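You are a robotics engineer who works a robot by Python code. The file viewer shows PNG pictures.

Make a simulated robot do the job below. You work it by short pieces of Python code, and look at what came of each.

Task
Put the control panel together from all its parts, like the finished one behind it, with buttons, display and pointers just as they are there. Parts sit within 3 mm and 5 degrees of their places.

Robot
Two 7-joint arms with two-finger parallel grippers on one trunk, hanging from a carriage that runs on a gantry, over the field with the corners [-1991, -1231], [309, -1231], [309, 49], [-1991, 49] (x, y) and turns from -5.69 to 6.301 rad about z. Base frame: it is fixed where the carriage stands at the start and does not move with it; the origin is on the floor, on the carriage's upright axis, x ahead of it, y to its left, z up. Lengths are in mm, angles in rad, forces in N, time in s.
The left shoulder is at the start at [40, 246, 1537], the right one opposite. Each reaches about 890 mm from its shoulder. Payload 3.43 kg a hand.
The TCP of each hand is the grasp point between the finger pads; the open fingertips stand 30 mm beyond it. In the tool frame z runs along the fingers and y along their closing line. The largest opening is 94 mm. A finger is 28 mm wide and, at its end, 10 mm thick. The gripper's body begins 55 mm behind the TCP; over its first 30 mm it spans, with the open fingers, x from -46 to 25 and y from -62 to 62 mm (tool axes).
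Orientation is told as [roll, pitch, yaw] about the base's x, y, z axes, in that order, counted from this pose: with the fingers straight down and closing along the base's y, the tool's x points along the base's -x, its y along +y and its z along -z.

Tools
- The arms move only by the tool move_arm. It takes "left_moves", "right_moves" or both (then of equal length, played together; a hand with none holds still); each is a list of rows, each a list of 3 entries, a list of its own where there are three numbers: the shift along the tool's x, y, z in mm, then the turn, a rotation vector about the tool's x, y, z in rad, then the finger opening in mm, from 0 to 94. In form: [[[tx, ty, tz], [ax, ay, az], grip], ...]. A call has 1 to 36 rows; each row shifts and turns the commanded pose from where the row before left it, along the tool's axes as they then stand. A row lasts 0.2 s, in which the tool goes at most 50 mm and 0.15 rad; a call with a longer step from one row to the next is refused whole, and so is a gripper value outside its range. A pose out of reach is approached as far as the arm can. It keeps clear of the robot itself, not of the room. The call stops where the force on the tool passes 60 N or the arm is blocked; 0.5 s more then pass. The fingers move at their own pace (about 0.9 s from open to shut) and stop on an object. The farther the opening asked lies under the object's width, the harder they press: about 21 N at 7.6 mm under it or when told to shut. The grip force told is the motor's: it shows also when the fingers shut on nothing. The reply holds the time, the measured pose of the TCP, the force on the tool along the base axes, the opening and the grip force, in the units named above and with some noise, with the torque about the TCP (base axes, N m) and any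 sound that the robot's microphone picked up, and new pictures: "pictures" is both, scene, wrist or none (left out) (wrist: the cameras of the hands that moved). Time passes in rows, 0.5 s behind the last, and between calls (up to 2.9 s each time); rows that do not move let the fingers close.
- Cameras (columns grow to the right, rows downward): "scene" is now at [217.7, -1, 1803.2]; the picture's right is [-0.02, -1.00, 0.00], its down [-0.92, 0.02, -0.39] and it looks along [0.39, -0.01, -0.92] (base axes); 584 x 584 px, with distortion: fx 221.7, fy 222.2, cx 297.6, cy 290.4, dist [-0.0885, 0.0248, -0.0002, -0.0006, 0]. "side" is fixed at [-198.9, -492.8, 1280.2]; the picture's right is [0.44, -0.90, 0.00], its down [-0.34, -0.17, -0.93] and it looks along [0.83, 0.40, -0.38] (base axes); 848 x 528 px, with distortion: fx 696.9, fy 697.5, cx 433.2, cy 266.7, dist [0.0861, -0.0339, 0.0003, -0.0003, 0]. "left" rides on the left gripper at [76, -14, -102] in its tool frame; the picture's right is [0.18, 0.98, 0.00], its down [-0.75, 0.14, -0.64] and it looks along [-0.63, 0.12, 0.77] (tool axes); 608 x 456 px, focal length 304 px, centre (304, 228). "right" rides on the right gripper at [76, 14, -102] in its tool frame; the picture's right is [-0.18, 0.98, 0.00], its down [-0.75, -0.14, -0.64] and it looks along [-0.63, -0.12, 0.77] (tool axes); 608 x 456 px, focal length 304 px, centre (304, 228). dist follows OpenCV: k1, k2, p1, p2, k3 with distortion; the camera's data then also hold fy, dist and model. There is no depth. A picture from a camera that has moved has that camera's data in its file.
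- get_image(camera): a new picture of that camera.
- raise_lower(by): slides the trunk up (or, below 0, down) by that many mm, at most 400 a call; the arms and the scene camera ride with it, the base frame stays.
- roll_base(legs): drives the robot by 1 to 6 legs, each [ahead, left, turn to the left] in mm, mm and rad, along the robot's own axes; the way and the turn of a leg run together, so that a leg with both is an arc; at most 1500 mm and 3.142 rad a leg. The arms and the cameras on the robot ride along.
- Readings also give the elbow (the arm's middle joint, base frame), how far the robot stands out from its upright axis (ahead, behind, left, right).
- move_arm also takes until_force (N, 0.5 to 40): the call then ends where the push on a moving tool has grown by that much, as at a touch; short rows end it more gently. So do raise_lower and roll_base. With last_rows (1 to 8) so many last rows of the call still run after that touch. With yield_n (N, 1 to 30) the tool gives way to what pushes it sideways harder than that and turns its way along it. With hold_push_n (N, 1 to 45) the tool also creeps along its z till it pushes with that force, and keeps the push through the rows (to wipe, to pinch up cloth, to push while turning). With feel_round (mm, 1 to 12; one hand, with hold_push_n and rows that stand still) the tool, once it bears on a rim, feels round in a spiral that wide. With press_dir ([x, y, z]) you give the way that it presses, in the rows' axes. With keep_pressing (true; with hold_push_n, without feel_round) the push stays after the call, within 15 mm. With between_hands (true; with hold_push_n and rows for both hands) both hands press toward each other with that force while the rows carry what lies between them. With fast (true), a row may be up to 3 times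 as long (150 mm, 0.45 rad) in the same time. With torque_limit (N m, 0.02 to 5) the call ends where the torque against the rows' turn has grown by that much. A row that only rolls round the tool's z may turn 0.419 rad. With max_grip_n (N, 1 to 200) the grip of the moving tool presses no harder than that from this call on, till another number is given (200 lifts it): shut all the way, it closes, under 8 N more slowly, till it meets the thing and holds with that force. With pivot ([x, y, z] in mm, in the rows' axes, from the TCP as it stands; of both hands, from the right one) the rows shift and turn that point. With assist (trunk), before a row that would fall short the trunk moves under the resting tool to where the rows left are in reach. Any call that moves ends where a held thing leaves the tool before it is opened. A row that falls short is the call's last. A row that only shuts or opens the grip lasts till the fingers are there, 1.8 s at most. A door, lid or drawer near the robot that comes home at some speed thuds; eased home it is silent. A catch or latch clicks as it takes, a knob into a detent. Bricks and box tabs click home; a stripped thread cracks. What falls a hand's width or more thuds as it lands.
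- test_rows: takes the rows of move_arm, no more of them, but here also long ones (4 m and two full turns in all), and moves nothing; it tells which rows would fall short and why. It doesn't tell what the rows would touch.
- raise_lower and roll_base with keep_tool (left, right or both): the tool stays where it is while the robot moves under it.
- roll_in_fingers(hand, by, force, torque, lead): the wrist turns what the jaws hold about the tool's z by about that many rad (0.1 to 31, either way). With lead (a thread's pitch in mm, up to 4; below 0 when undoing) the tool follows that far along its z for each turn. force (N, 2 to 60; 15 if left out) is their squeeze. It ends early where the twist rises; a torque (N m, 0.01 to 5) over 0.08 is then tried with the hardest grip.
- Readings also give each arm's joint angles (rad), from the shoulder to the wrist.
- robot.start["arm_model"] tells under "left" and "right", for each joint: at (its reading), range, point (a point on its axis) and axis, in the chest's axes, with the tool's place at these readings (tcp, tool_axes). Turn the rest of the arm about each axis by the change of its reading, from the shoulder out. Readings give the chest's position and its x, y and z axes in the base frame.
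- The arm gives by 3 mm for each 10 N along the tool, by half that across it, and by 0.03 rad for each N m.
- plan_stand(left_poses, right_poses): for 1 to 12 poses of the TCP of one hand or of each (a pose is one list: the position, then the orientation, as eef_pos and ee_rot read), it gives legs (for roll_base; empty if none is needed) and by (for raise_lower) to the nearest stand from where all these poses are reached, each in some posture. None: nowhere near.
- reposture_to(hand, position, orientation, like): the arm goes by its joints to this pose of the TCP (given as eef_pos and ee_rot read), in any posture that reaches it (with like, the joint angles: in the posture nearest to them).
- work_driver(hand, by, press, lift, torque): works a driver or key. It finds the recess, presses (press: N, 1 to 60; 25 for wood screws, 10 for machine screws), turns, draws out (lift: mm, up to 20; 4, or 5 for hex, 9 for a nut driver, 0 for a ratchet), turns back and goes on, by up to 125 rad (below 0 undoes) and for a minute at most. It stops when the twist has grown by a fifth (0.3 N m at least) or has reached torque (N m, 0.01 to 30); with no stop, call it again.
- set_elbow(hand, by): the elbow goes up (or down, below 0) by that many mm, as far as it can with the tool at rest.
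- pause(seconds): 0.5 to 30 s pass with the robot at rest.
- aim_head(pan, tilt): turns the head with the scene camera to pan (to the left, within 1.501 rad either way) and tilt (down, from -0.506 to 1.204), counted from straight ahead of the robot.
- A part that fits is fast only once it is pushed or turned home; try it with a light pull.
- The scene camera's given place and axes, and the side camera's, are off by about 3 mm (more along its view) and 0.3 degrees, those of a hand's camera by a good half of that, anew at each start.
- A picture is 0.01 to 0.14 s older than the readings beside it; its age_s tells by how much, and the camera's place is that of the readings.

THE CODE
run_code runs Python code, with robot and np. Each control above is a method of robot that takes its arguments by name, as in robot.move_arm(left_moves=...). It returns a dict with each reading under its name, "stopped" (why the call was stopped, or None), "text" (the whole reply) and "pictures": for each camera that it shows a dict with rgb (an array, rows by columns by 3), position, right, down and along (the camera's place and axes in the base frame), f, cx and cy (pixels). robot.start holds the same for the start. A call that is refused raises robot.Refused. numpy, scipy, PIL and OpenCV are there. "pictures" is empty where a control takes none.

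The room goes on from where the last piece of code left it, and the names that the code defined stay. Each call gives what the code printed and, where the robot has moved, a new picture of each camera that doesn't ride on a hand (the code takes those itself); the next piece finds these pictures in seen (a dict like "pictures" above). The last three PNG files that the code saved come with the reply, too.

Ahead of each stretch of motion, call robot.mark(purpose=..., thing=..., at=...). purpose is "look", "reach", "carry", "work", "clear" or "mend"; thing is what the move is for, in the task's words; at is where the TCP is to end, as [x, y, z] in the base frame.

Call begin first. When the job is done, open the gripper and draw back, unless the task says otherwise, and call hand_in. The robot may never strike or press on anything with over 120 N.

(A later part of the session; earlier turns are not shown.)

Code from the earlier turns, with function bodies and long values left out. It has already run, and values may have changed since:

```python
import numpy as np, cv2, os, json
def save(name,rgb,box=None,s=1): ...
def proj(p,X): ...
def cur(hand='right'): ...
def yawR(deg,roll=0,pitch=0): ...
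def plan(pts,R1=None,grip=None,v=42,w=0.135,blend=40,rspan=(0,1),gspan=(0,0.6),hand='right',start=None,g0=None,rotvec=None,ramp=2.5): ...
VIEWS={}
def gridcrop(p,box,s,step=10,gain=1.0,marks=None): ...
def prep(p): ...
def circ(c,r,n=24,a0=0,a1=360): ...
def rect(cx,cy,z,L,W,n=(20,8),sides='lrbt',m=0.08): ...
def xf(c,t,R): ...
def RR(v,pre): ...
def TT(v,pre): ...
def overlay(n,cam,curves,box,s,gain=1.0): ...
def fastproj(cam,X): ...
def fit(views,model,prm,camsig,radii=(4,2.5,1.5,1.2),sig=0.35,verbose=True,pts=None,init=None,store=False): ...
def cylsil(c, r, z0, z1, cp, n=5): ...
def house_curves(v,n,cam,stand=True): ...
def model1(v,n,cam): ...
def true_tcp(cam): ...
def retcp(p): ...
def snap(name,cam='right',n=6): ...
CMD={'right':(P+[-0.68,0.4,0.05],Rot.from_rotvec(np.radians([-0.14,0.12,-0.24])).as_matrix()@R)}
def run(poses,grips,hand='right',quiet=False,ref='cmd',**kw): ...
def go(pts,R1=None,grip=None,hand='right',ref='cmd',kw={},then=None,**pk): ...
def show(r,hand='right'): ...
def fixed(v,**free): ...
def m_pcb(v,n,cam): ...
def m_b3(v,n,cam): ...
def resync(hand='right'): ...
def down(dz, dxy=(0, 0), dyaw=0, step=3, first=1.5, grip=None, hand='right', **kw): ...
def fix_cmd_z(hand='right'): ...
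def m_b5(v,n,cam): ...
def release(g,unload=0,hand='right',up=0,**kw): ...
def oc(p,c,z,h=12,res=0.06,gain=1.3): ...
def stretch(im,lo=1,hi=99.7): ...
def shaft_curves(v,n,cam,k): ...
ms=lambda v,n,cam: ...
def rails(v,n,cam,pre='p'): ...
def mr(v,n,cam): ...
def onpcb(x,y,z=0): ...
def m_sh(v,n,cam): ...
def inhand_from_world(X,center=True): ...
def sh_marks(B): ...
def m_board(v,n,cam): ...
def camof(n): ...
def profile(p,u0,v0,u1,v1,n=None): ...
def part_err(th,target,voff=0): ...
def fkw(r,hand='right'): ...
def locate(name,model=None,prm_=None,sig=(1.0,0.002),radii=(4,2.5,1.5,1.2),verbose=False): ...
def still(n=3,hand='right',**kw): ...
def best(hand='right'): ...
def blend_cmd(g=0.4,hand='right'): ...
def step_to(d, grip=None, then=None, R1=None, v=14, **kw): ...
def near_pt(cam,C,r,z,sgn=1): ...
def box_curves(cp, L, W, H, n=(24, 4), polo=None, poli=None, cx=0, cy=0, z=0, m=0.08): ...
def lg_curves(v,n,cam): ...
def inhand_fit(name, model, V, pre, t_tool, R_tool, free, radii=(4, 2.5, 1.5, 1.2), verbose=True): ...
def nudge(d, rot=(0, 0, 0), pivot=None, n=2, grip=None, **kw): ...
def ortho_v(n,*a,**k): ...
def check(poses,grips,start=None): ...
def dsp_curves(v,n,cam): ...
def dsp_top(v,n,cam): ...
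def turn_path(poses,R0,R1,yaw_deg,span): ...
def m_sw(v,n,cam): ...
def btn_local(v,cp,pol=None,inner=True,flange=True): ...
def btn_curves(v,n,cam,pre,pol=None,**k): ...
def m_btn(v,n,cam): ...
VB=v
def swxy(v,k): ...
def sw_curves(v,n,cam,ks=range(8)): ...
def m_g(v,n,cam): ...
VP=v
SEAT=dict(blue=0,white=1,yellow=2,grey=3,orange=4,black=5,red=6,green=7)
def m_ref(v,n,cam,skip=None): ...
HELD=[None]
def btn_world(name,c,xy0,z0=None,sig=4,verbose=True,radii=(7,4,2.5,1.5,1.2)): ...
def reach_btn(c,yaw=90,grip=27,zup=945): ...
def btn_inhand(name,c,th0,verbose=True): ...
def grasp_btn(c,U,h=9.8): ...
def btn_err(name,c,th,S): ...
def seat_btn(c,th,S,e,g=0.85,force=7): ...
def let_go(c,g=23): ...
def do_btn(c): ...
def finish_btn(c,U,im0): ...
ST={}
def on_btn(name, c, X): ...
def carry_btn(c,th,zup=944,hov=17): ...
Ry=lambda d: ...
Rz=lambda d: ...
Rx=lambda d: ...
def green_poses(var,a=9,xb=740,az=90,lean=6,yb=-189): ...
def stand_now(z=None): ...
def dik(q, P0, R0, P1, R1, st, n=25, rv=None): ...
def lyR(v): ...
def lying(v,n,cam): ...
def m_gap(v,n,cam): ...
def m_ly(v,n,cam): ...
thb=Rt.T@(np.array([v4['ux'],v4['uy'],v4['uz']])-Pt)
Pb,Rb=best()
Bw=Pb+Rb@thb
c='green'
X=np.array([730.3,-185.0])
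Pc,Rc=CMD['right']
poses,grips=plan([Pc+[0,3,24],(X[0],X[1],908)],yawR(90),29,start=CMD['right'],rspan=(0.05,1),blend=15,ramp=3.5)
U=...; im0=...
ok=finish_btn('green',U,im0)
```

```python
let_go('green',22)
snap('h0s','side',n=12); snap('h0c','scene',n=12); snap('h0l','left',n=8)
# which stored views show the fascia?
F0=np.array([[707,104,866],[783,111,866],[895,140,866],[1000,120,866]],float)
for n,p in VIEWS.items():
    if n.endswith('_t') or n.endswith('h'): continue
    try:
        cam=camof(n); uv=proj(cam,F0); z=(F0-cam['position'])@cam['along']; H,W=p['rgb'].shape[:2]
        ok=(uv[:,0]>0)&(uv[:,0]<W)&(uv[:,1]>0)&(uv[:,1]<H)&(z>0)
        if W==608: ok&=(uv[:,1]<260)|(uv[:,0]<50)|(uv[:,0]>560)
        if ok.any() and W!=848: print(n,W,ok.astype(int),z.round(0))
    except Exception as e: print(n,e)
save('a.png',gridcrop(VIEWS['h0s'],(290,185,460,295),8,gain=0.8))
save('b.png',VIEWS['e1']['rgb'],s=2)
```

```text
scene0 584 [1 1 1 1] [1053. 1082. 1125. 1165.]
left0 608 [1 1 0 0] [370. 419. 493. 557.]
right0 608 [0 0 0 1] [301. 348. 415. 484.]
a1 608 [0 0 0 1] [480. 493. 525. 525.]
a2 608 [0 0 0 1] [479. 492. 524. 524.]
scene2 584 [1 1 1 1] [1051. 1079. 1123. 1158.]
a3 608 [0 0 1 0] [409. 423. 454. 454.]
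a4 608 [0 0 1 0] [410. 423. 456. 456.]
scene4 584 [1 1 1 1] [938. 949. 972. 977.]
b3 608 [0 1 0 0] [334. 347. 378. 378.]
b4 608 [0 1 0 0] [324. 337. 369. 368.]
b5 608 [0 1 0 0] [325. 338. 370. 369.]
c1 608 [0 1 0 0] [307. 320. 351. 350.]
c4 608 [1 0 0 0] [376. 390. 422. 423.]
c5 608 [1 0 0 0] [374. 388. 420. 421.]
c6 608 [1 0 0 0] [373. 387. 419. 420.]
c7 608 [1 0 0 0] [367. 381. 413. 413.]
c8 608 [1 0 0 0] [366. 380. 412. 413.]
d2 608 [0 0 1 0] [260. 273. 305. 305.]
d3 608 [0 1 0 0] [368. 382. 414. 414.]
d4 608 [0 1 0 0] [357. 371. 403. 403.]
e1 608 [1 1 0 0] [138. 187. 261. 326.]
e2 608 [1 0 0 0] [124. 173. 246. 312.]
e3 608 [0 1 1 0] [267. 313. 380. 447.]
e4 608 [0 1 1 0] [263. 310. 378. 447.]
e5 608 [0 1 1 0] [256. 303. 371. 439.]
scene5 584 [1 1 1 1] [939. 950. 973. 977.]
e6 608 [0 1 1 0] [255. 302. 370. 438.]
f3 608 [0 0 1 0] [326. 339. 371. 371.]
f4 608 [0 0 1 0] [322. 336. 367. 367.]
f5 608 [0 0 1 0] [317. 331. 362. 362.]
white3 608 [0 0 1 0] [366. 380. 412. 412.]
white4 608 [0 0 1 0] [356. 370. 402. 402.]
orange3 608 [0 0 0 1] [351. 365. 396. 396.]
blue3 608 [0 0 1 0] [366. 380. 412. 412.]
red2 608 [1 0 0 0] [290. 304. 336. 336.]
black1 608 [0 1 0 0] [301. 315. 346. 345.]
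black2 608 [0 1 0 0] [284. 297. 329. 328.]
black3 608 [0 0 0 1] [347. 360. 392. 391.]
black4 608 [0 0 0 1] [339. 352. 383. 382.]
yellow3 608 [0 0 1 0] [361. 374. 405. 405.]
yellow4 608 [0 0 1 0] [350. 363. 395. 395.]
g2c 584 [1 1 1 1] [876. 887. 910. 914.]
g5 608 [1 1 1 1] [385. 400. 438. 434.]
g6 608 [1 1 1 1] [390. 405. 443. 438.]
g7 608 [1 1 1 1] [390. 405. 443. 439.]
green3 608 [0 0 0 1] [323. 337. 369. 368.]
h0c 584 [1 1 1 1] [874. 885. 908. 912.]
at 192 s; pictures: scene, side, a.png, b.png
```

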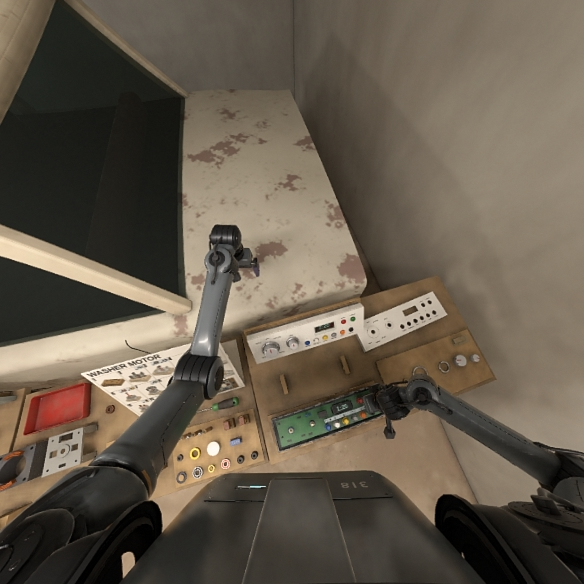

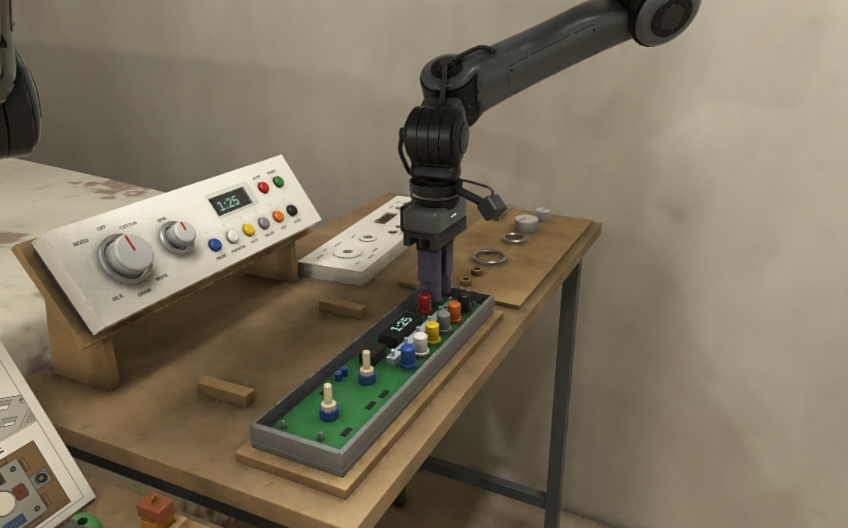

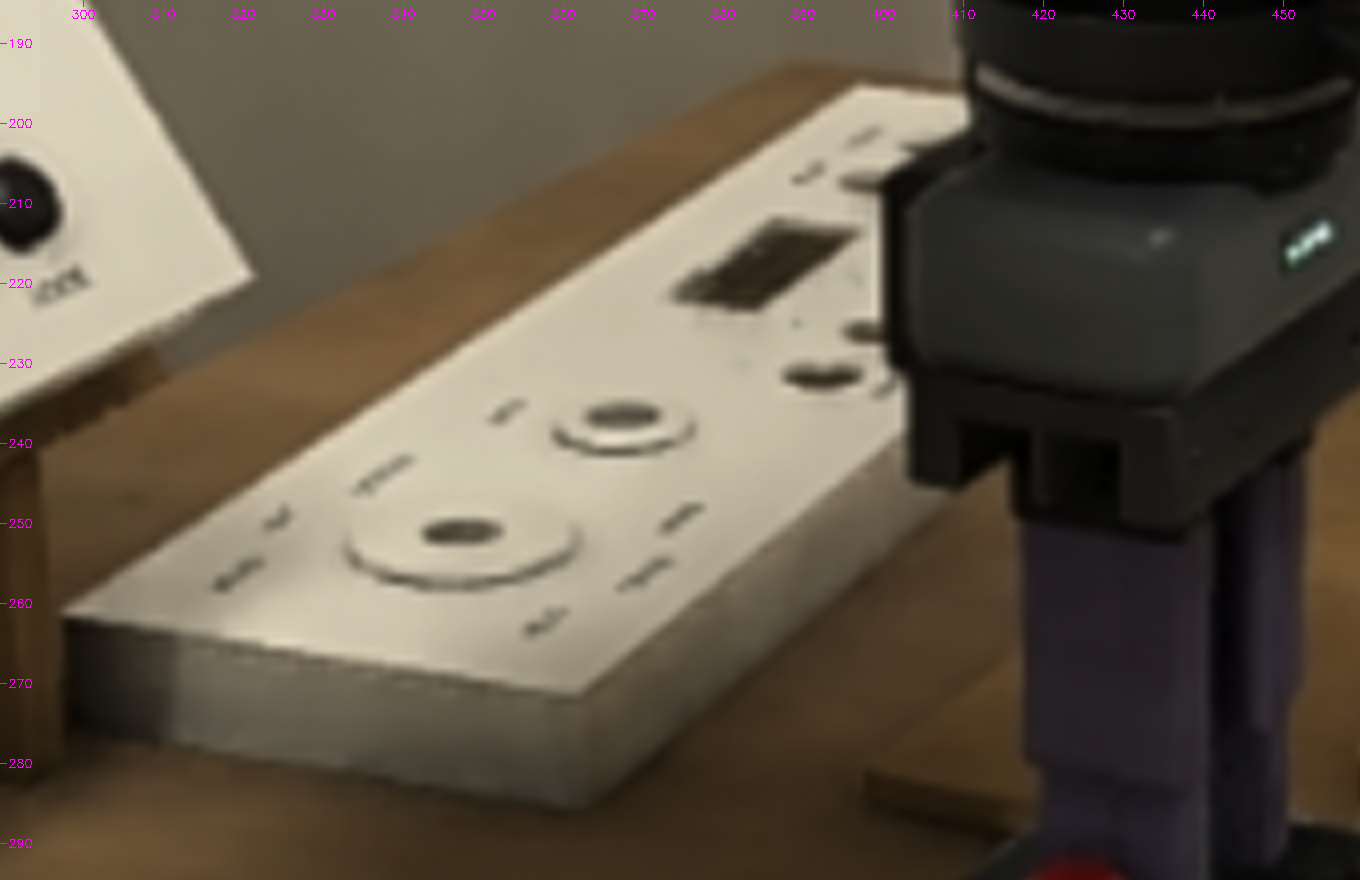

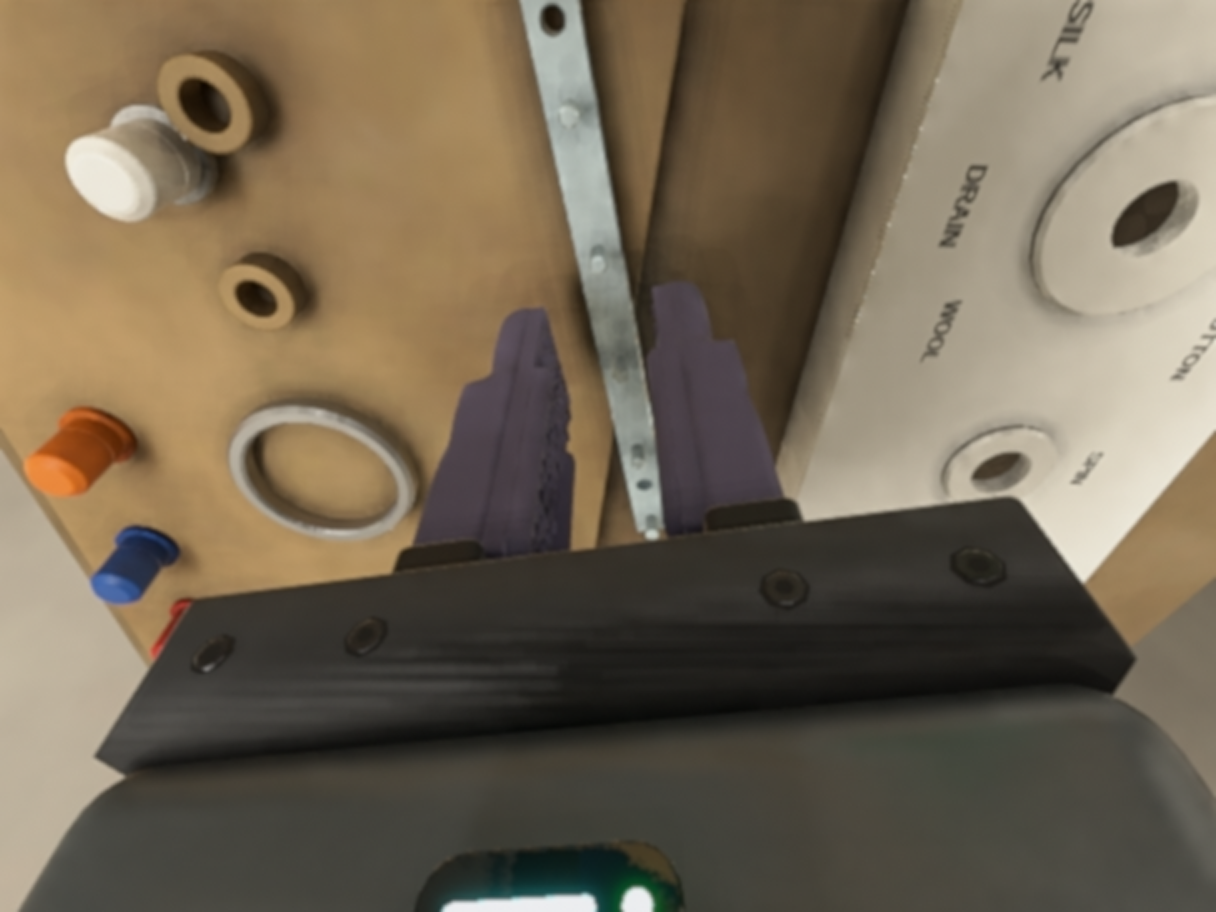

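```python
save('a.png',VIEWS['left0']['rgb'],s=2)
save('b.png',gridcrop(VIEWS['g7s'] if 'g7s' in VIEWS else VIEWS['g6s'],(290,185,460,295),8,gain=0.8))
save('c.png',gridcrop(VIEWS['h0c'],(350,280,460,360),12,gain=0.8))
print({n:('d' in VIEWS[n]) for n in ['left0','e1','e2','e3','e4','e5','e6','scene0','scene5','h0c','side0','a1','right0']})
```

```text
{'left0': True, 'e1': False, 'e2': False, 'e3': True, 'e4': True, 'e5': True, 'e6': False, 'scene0': False, 'scene5': False, 'h0c': False, 'side0': True, 'a1': True, 'right0': False}
at 192 s; pictures: a.png, b.png, c.png
```

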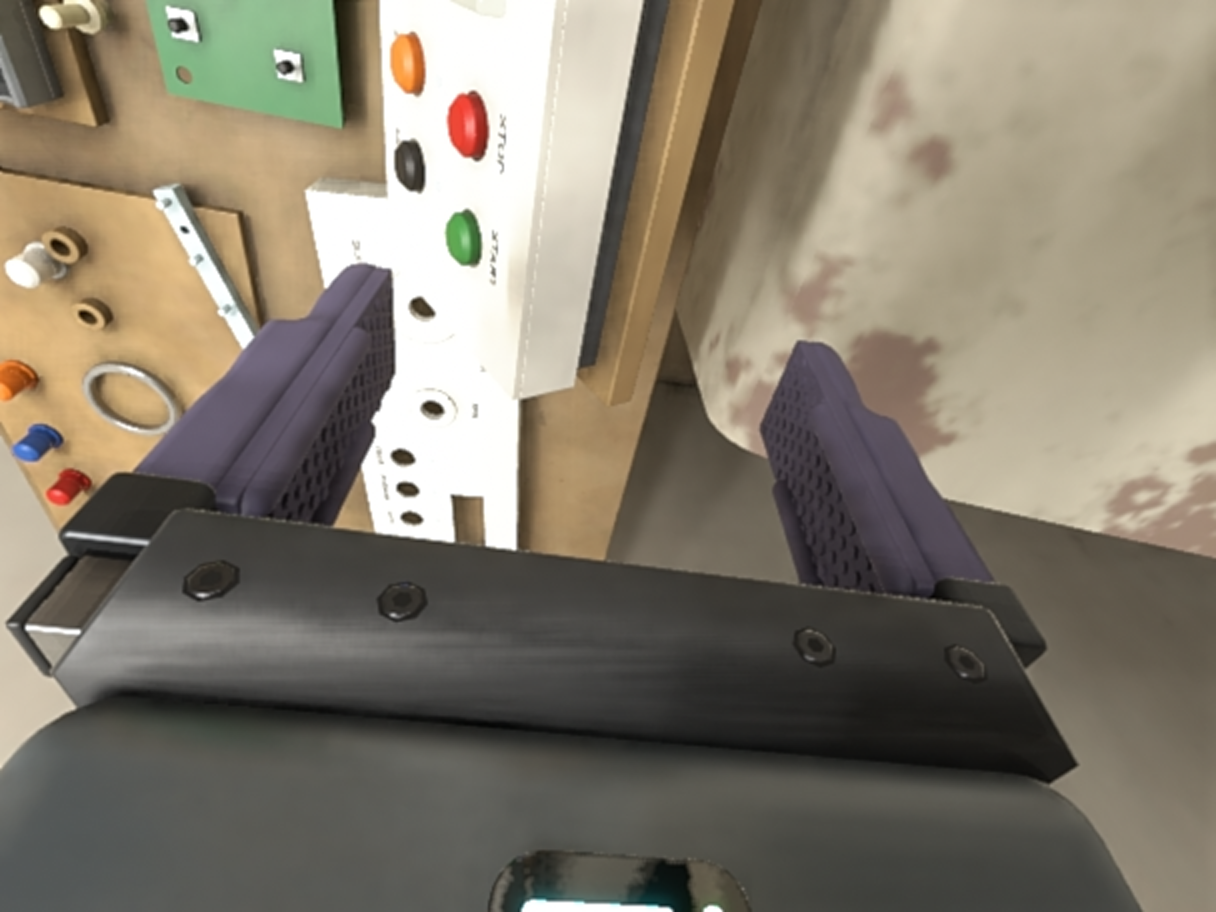

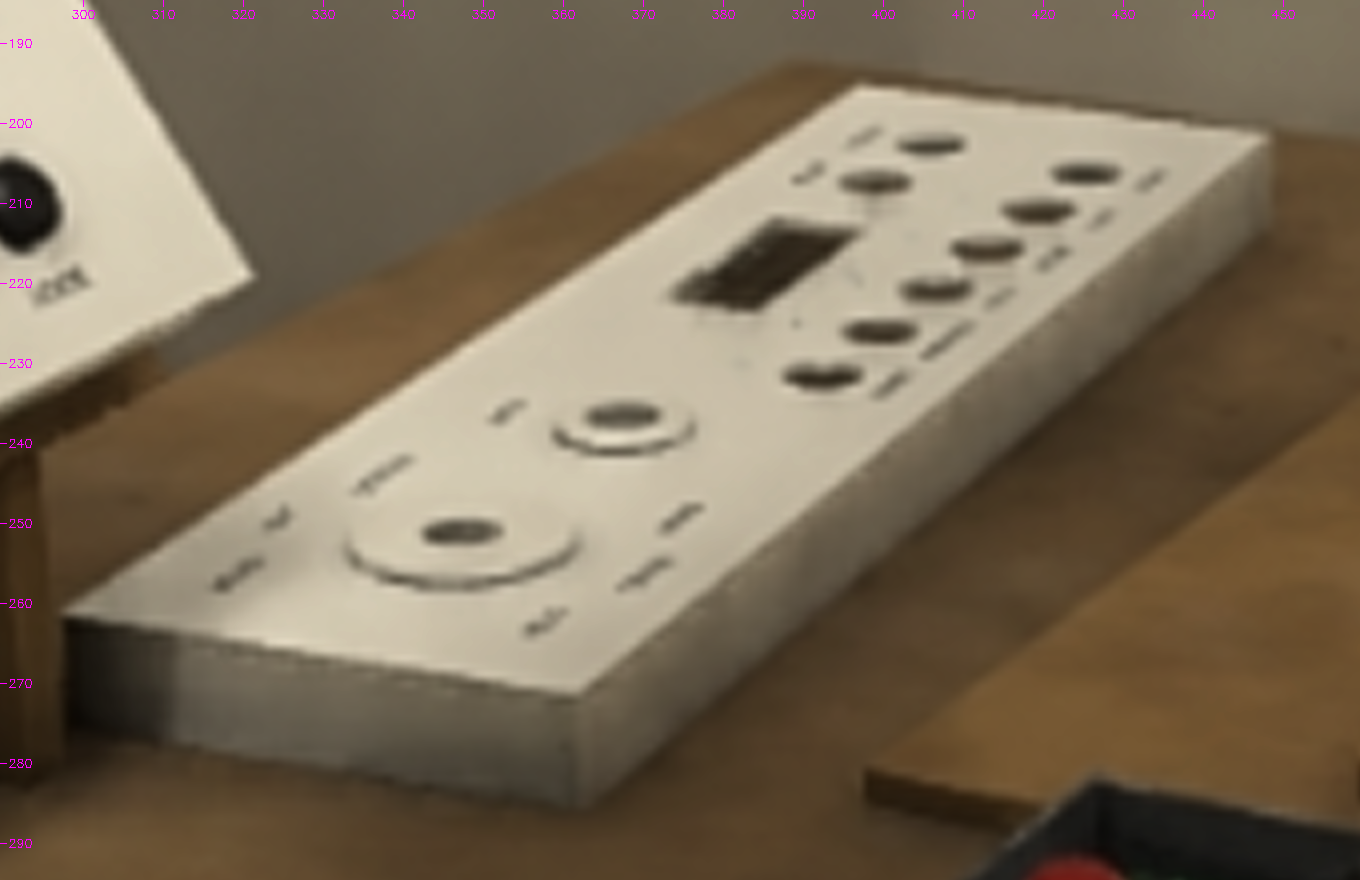

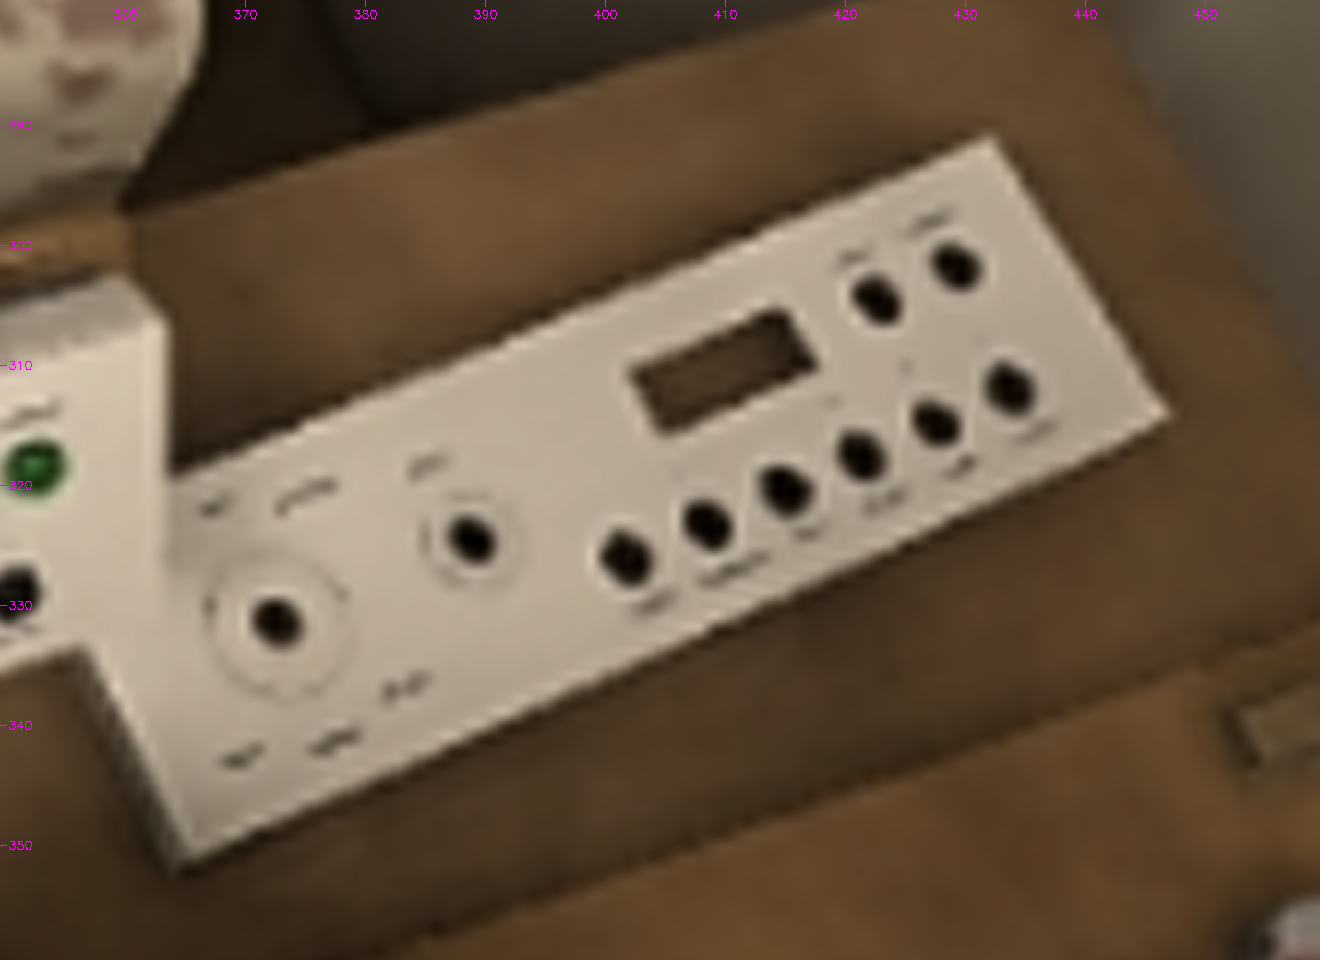

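```python
VF=dict(VP); VF.update(fx=840.,fy=113.,fz=865.5,fa=4.,fL=395.,fW=114.,fH=24.,wx=55.1,wy=19.2,wL=63.,wW=21.,cr=8.8,b1=24.,b2=15.,bz_=3.,br_=7.5,fT=3.,fox=0.,foy=0.)
def holes(v): return [swxy(v,k) for k in range(8)]
def fas_local(v,cp,n,parts='ohwb',solid=False):
    o=[]; ox,oy=v['fox'],v['foy']
    if 'o' in parts:
        o+=box_curves(cp,v['fL'],v['fW'],v['fH'],(40,14),polo=(-0.3,-0.6,-1),cx=ox,cy=oy,m=0.04) if not n.endswith('s') else \
           [(rect(ox,oy,0,v['fL'],v['fW'],(40,14),'tr',0.04),-1),(rect(ox,oy,0,v['fL'],v['fW'],(40,14),'lb',0.04),-1),(rect(ox,oy,-v['fH'],v['fL'],v['fW'],(40,14),'lb',0.04),(0,-0.3,-1))]
    def hole(x,y,z,r,T):
        a=np.degrees(np.arctan2(cp[1]-y,cp[0]-x))
        return [(circ((x,y,z),r,8,a-75,a+75),1)]+([] if n.endswith('s') else [(circ((x,y,z-T),r,6,a+130,a+230),1)])
    if 'h' in parts:
        for x,y in holes(v): o+=hole(x,y,0,v['cr'],v['fT'])
    if 'w' in parts:
        for s_,near in (('l',cp[0]<v['wx']-v['wL']/2),('r',cp[0]>v['wx']+v['wL']/2),('b',cp[1]<v['wy']-v['wW']/2),('t',cp[1]>v['wy']+v['wW']/2)):
            far={'l':cp[0]>v['wx']-v['wL']/2,'r':cp[0]<v['wx']+v['wL']/2,'b':cp[1]>v['wy']-v['wW']/2,'t':cp[1]<v['wy']+v['wW']/2}[s_]
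            o.append((rect(v['wx'],v['wy'],-v['fT'] if far else 0,v['wL'],v['wW'],(12,6),s_,0.12),1))
    if 'b' in parts:
        for e in('e1','e2'): o+=hole(v[e],v['ey'],v['bz_'],v['br_'],v['fT']+v['bz_'])[:1]
    return o
def m_fas(v,n,cam,parts='ohwb'):
    t,R=TT(v,'f'),RR(v,'f'); cp=R.T@(cam['position']-t)
    return [(xf(c,t,R),p_) for c,p_ in fas_local(v,cp,n,parts)]
ims=[overlay('g6s',camof('g6s'),m_fas(VF,'g6s',camof('g6s')),(290,185,460,295),8,0.8)]
save('a.png',ims[0]); save('b.png',overlay('h0c',camof('h0c'),m_fas(VF,'h0c',camof('h0c')),(350,280,460,360),12,0.8)); save('c.png',overlay('e1',camof('e1'),m_fas(VF,'e1',camof('e1')),(380,0,608,330),4,0.8))
```

```text
at 192 s; pictures: a.png, b.png, c.png
```

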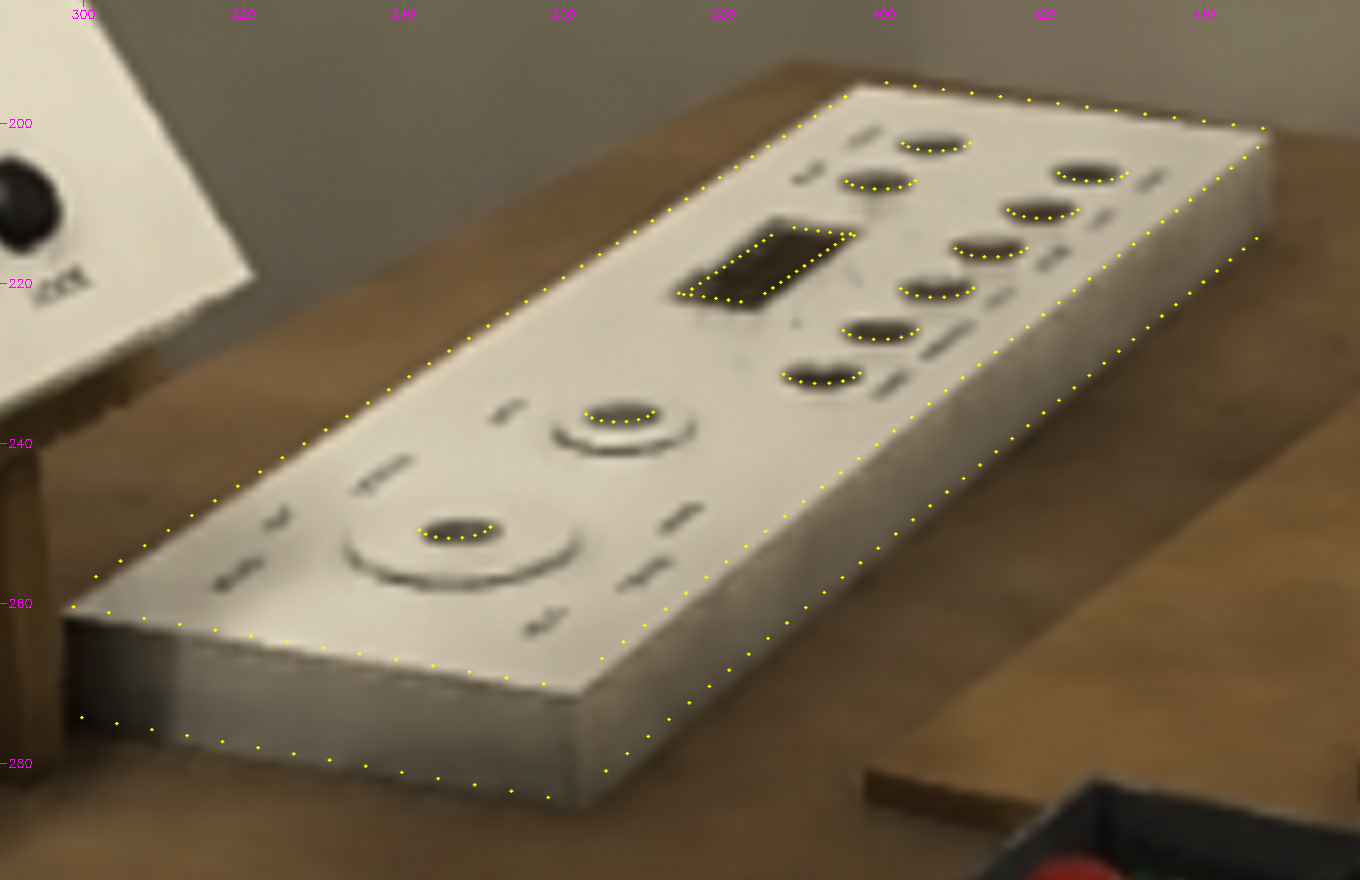

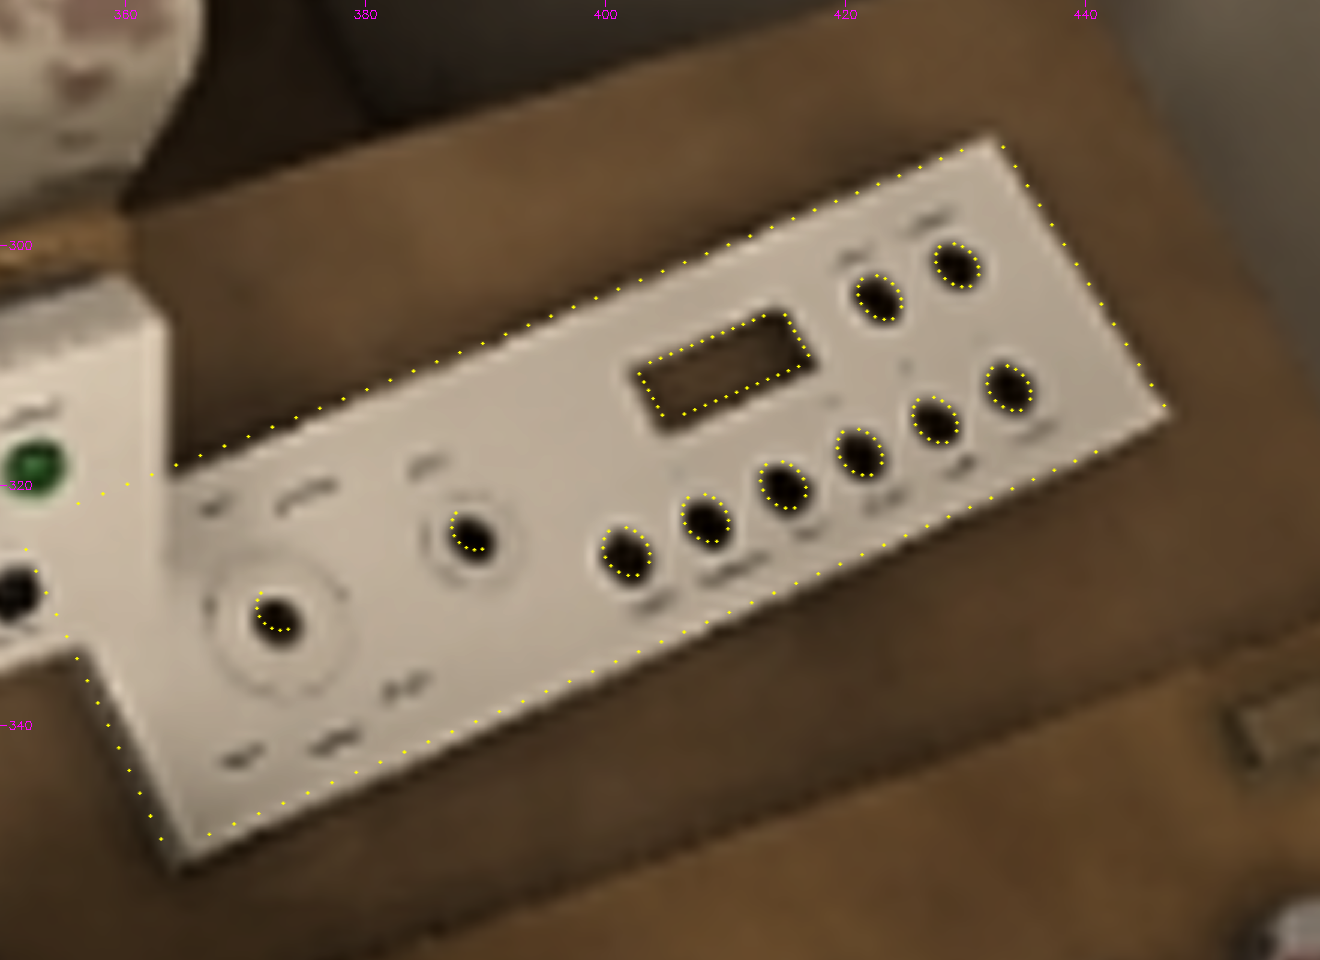

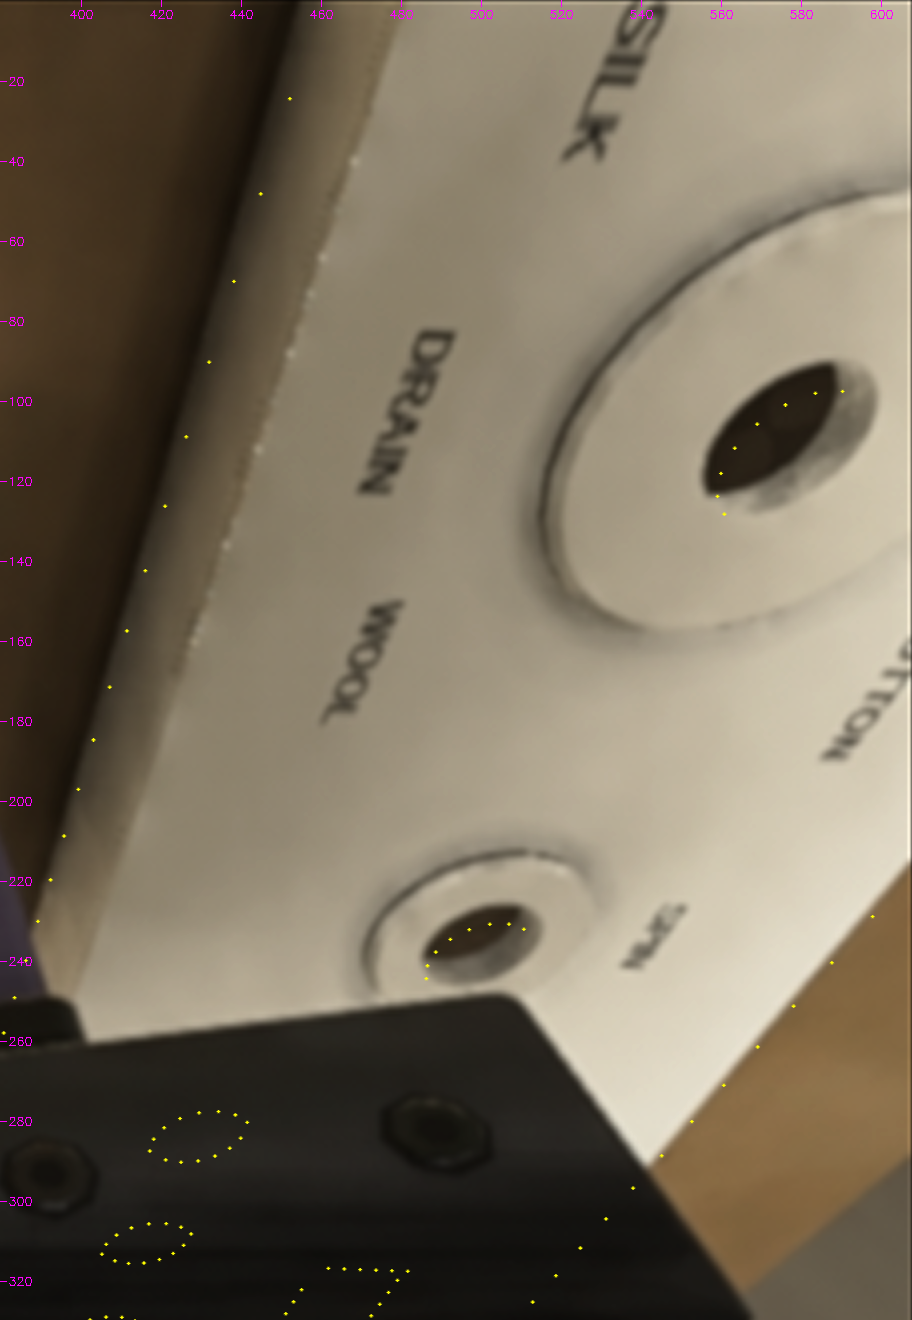

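```python
VIEWS['h0c'].pop('d',None)
prep(VIEWS['h0c']); VIEWS['h0c']['mask'][:,:367]=True
free=dict(fx=4,fy=4,fz=2,fa=1.5,fL=4,fW=3,fH=2,wx=2,wy=2,wL=4,wW=4,cr=1,bz_=1.5,br_=1,fT=1,fox=1.5,foy=1.5)
v,cams,ds=fit(['g6s','h0c','e1','e2'],m_fas,fixed(dict(VF,fx=838,fy=112,fa=4.4,wW=24,wL=66),**free),{'g6s':(0.7,0.0007),'h0c':(3,0.005),'e1':(1,0.003),'e2':(1,0.003)},radii=(6,4,2.5,1.5,1.2))
VF=v
save('a.png',overlay('g6s',cams['g6s'],m_fas(VF,'g6s',cams['g6s']),(290,185,460,295),8,0.8)); save('b.png',overlay('h0c',cams['h0c'],m_fas(VF,'h0c',cams['h0c']),(350,280,460,360),12,0.8)); save('c.png',overlay('e1',cams['e1'],m_fas(VF,'e1',cams['e1']),(380,0,608,330),4,0.8))
```

```text
fx=837.77(0.74)  fy=114.18(0.71)  fz=864.19(0.69)  fa=4.87(0.08)  fL=394.81(0.97)  fW=115.19(0.30)  fH=23.95(0.26)  wx=55.22(0.70)  wy=19.56(0.41)  wL=67.13(1.39)  wW=25.73(0.74)  cr=8.42(0.23)  bz_=3.38(0.31)  br_=8.03(0.17)  fT=1.84(0.52)  fox=0.38(0.53)  foy=0.45(0.25)
   g6s 276 med|r| 0.07 [-0.02  0.05 -0.01 -0.15  0.26 -0.15]
   h0c 252 med|r| 0.05 [ 0.21  0.81 -0.42  2.26  1.43  2.58]
   e1 34 med|r| 0.06 [-0.3  -0.06  0.44  0.93 -0.57  1.32]
   e2 27 med|r| 0.13 [ 0.33 -0.27 -0.04 -0.23 -1.61  1.44]
at 192 s; pictures: a.png, b.png, c.png
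```

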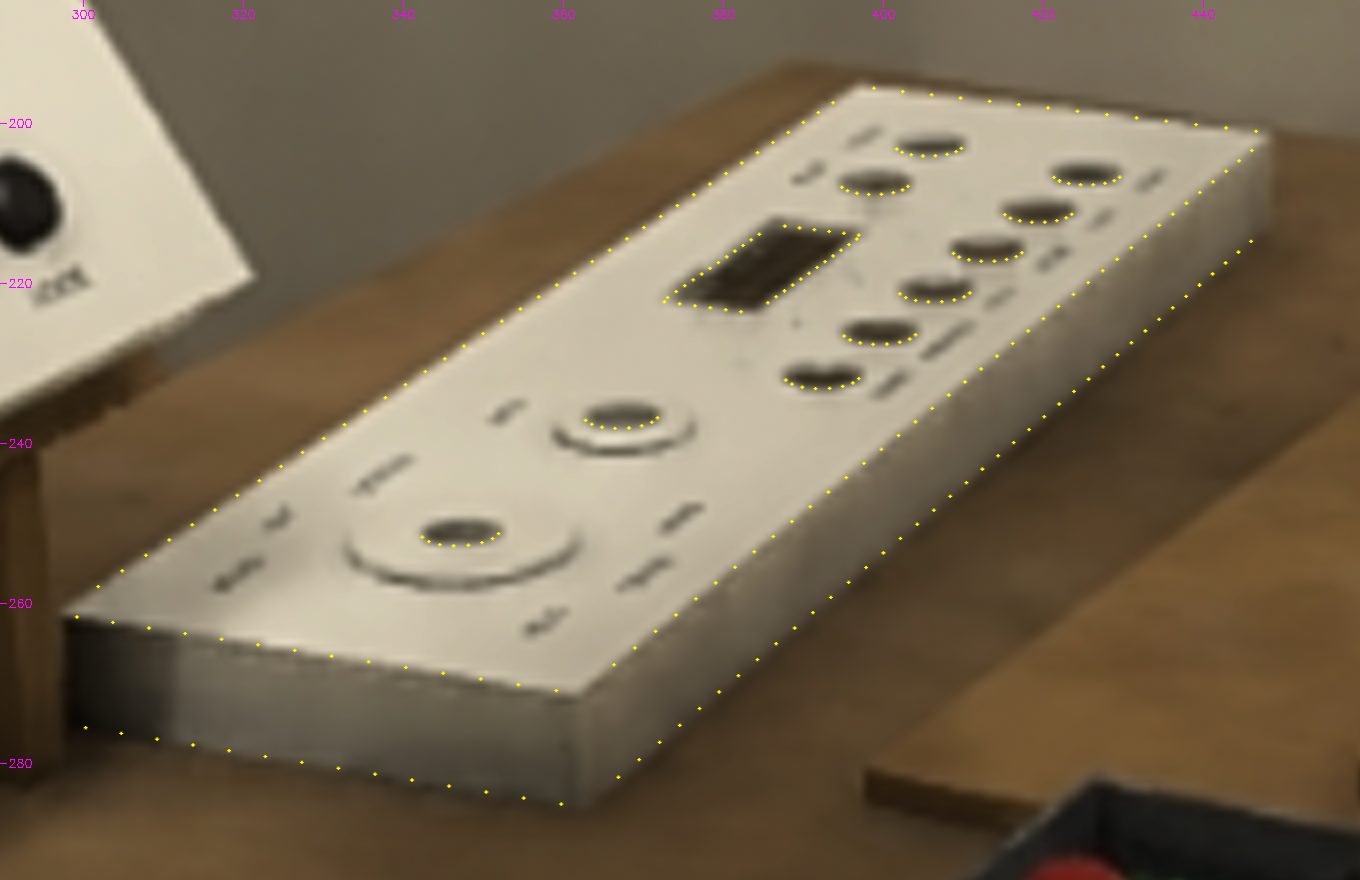

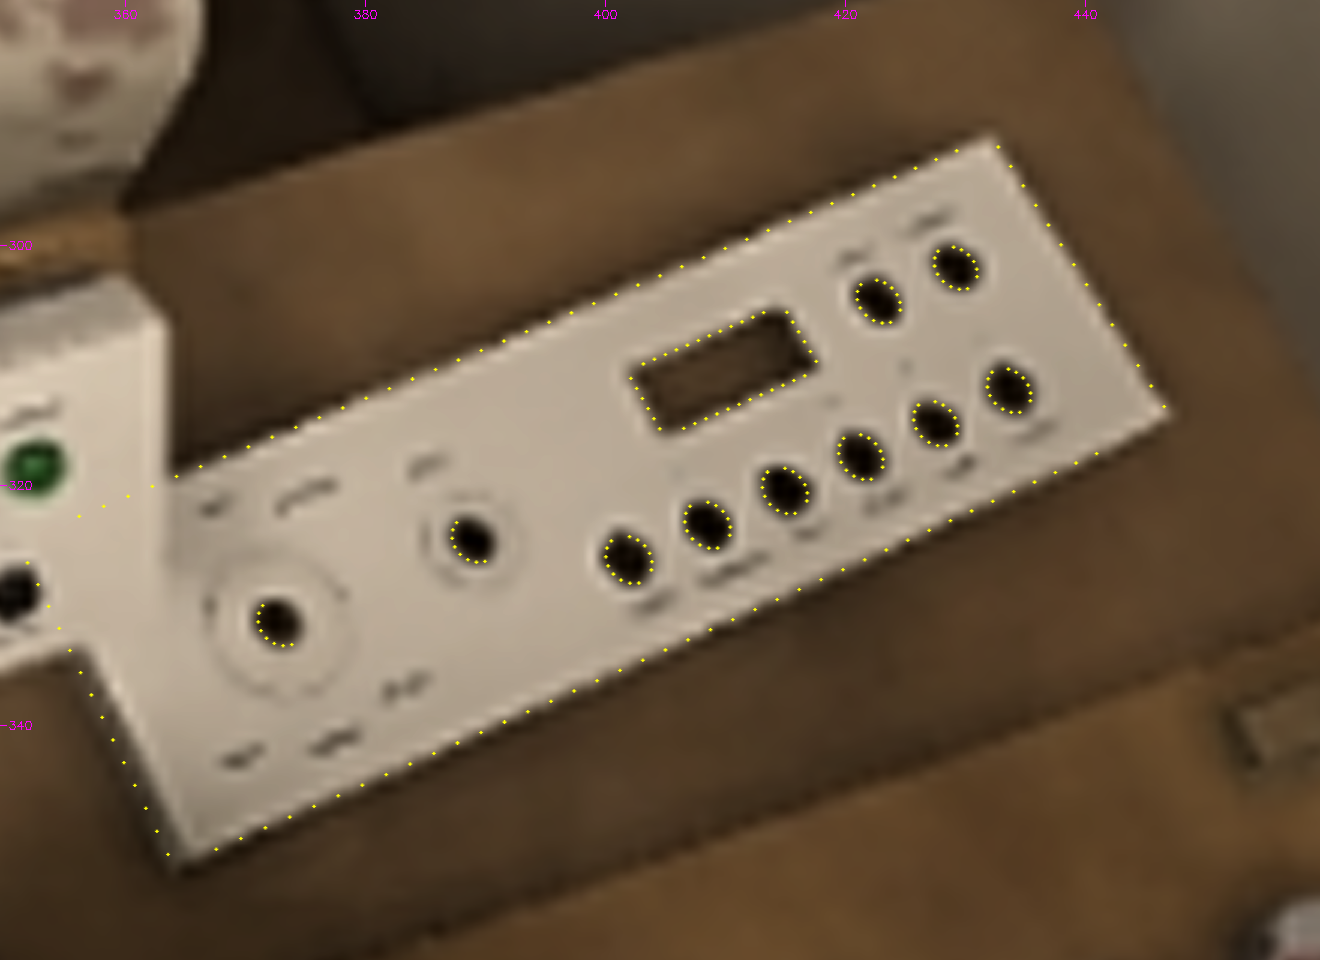

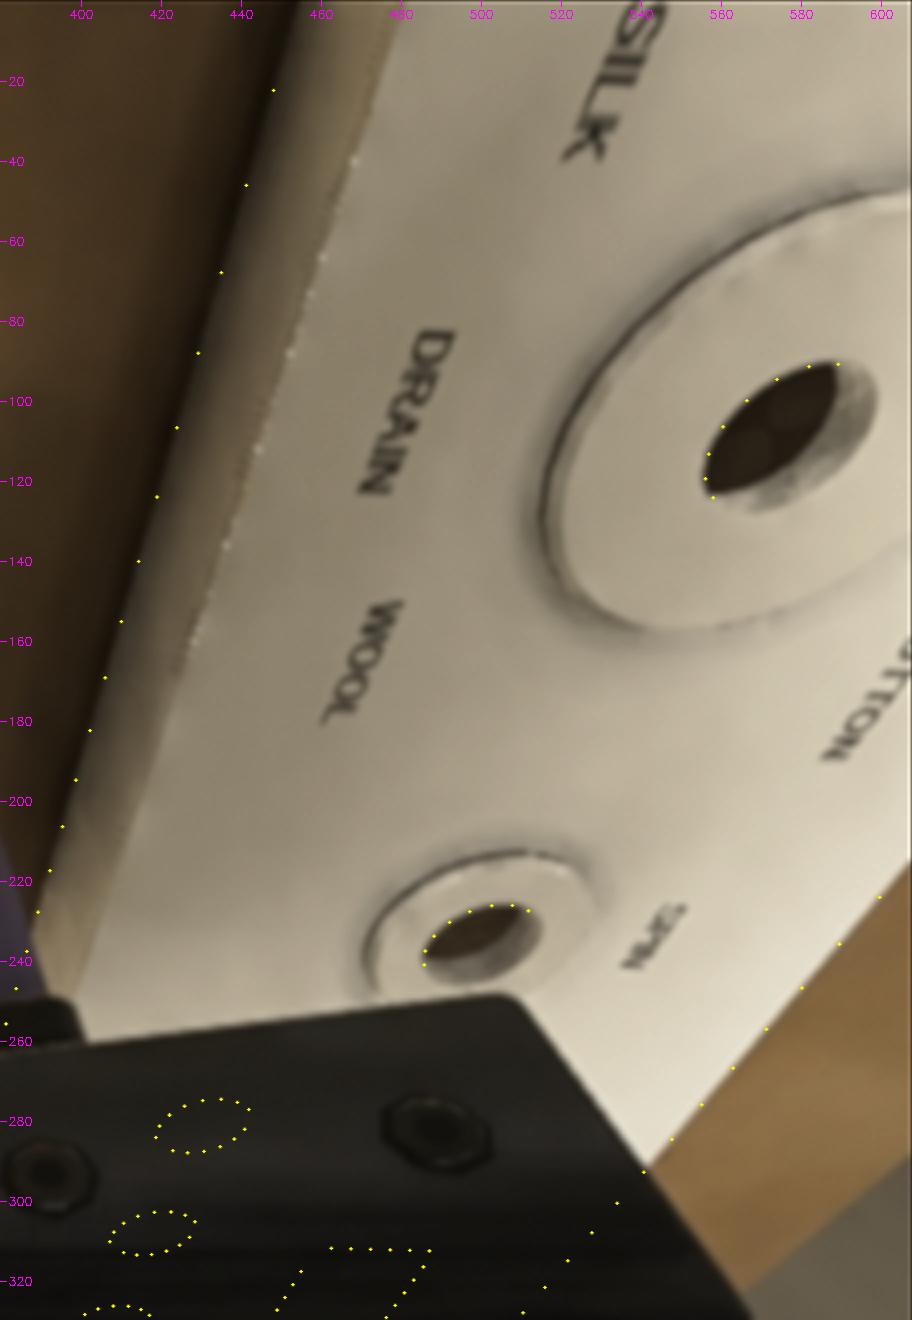

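```python
S=snap('h1s','side',n=24)
save('a.png',gridcrop(S,(20,140,200,345),6,gain=0.8,step=20)); save('b.png',gridcrop(S,(180,145,330,275),8,gain=0.7,step=20))
save('c.png',gridcrop(VIEWS['h0c'],(235,295,370,372),10,gain=0.8))
```

```text
at 192 s; pictures: a.png, b.png, c.png
```

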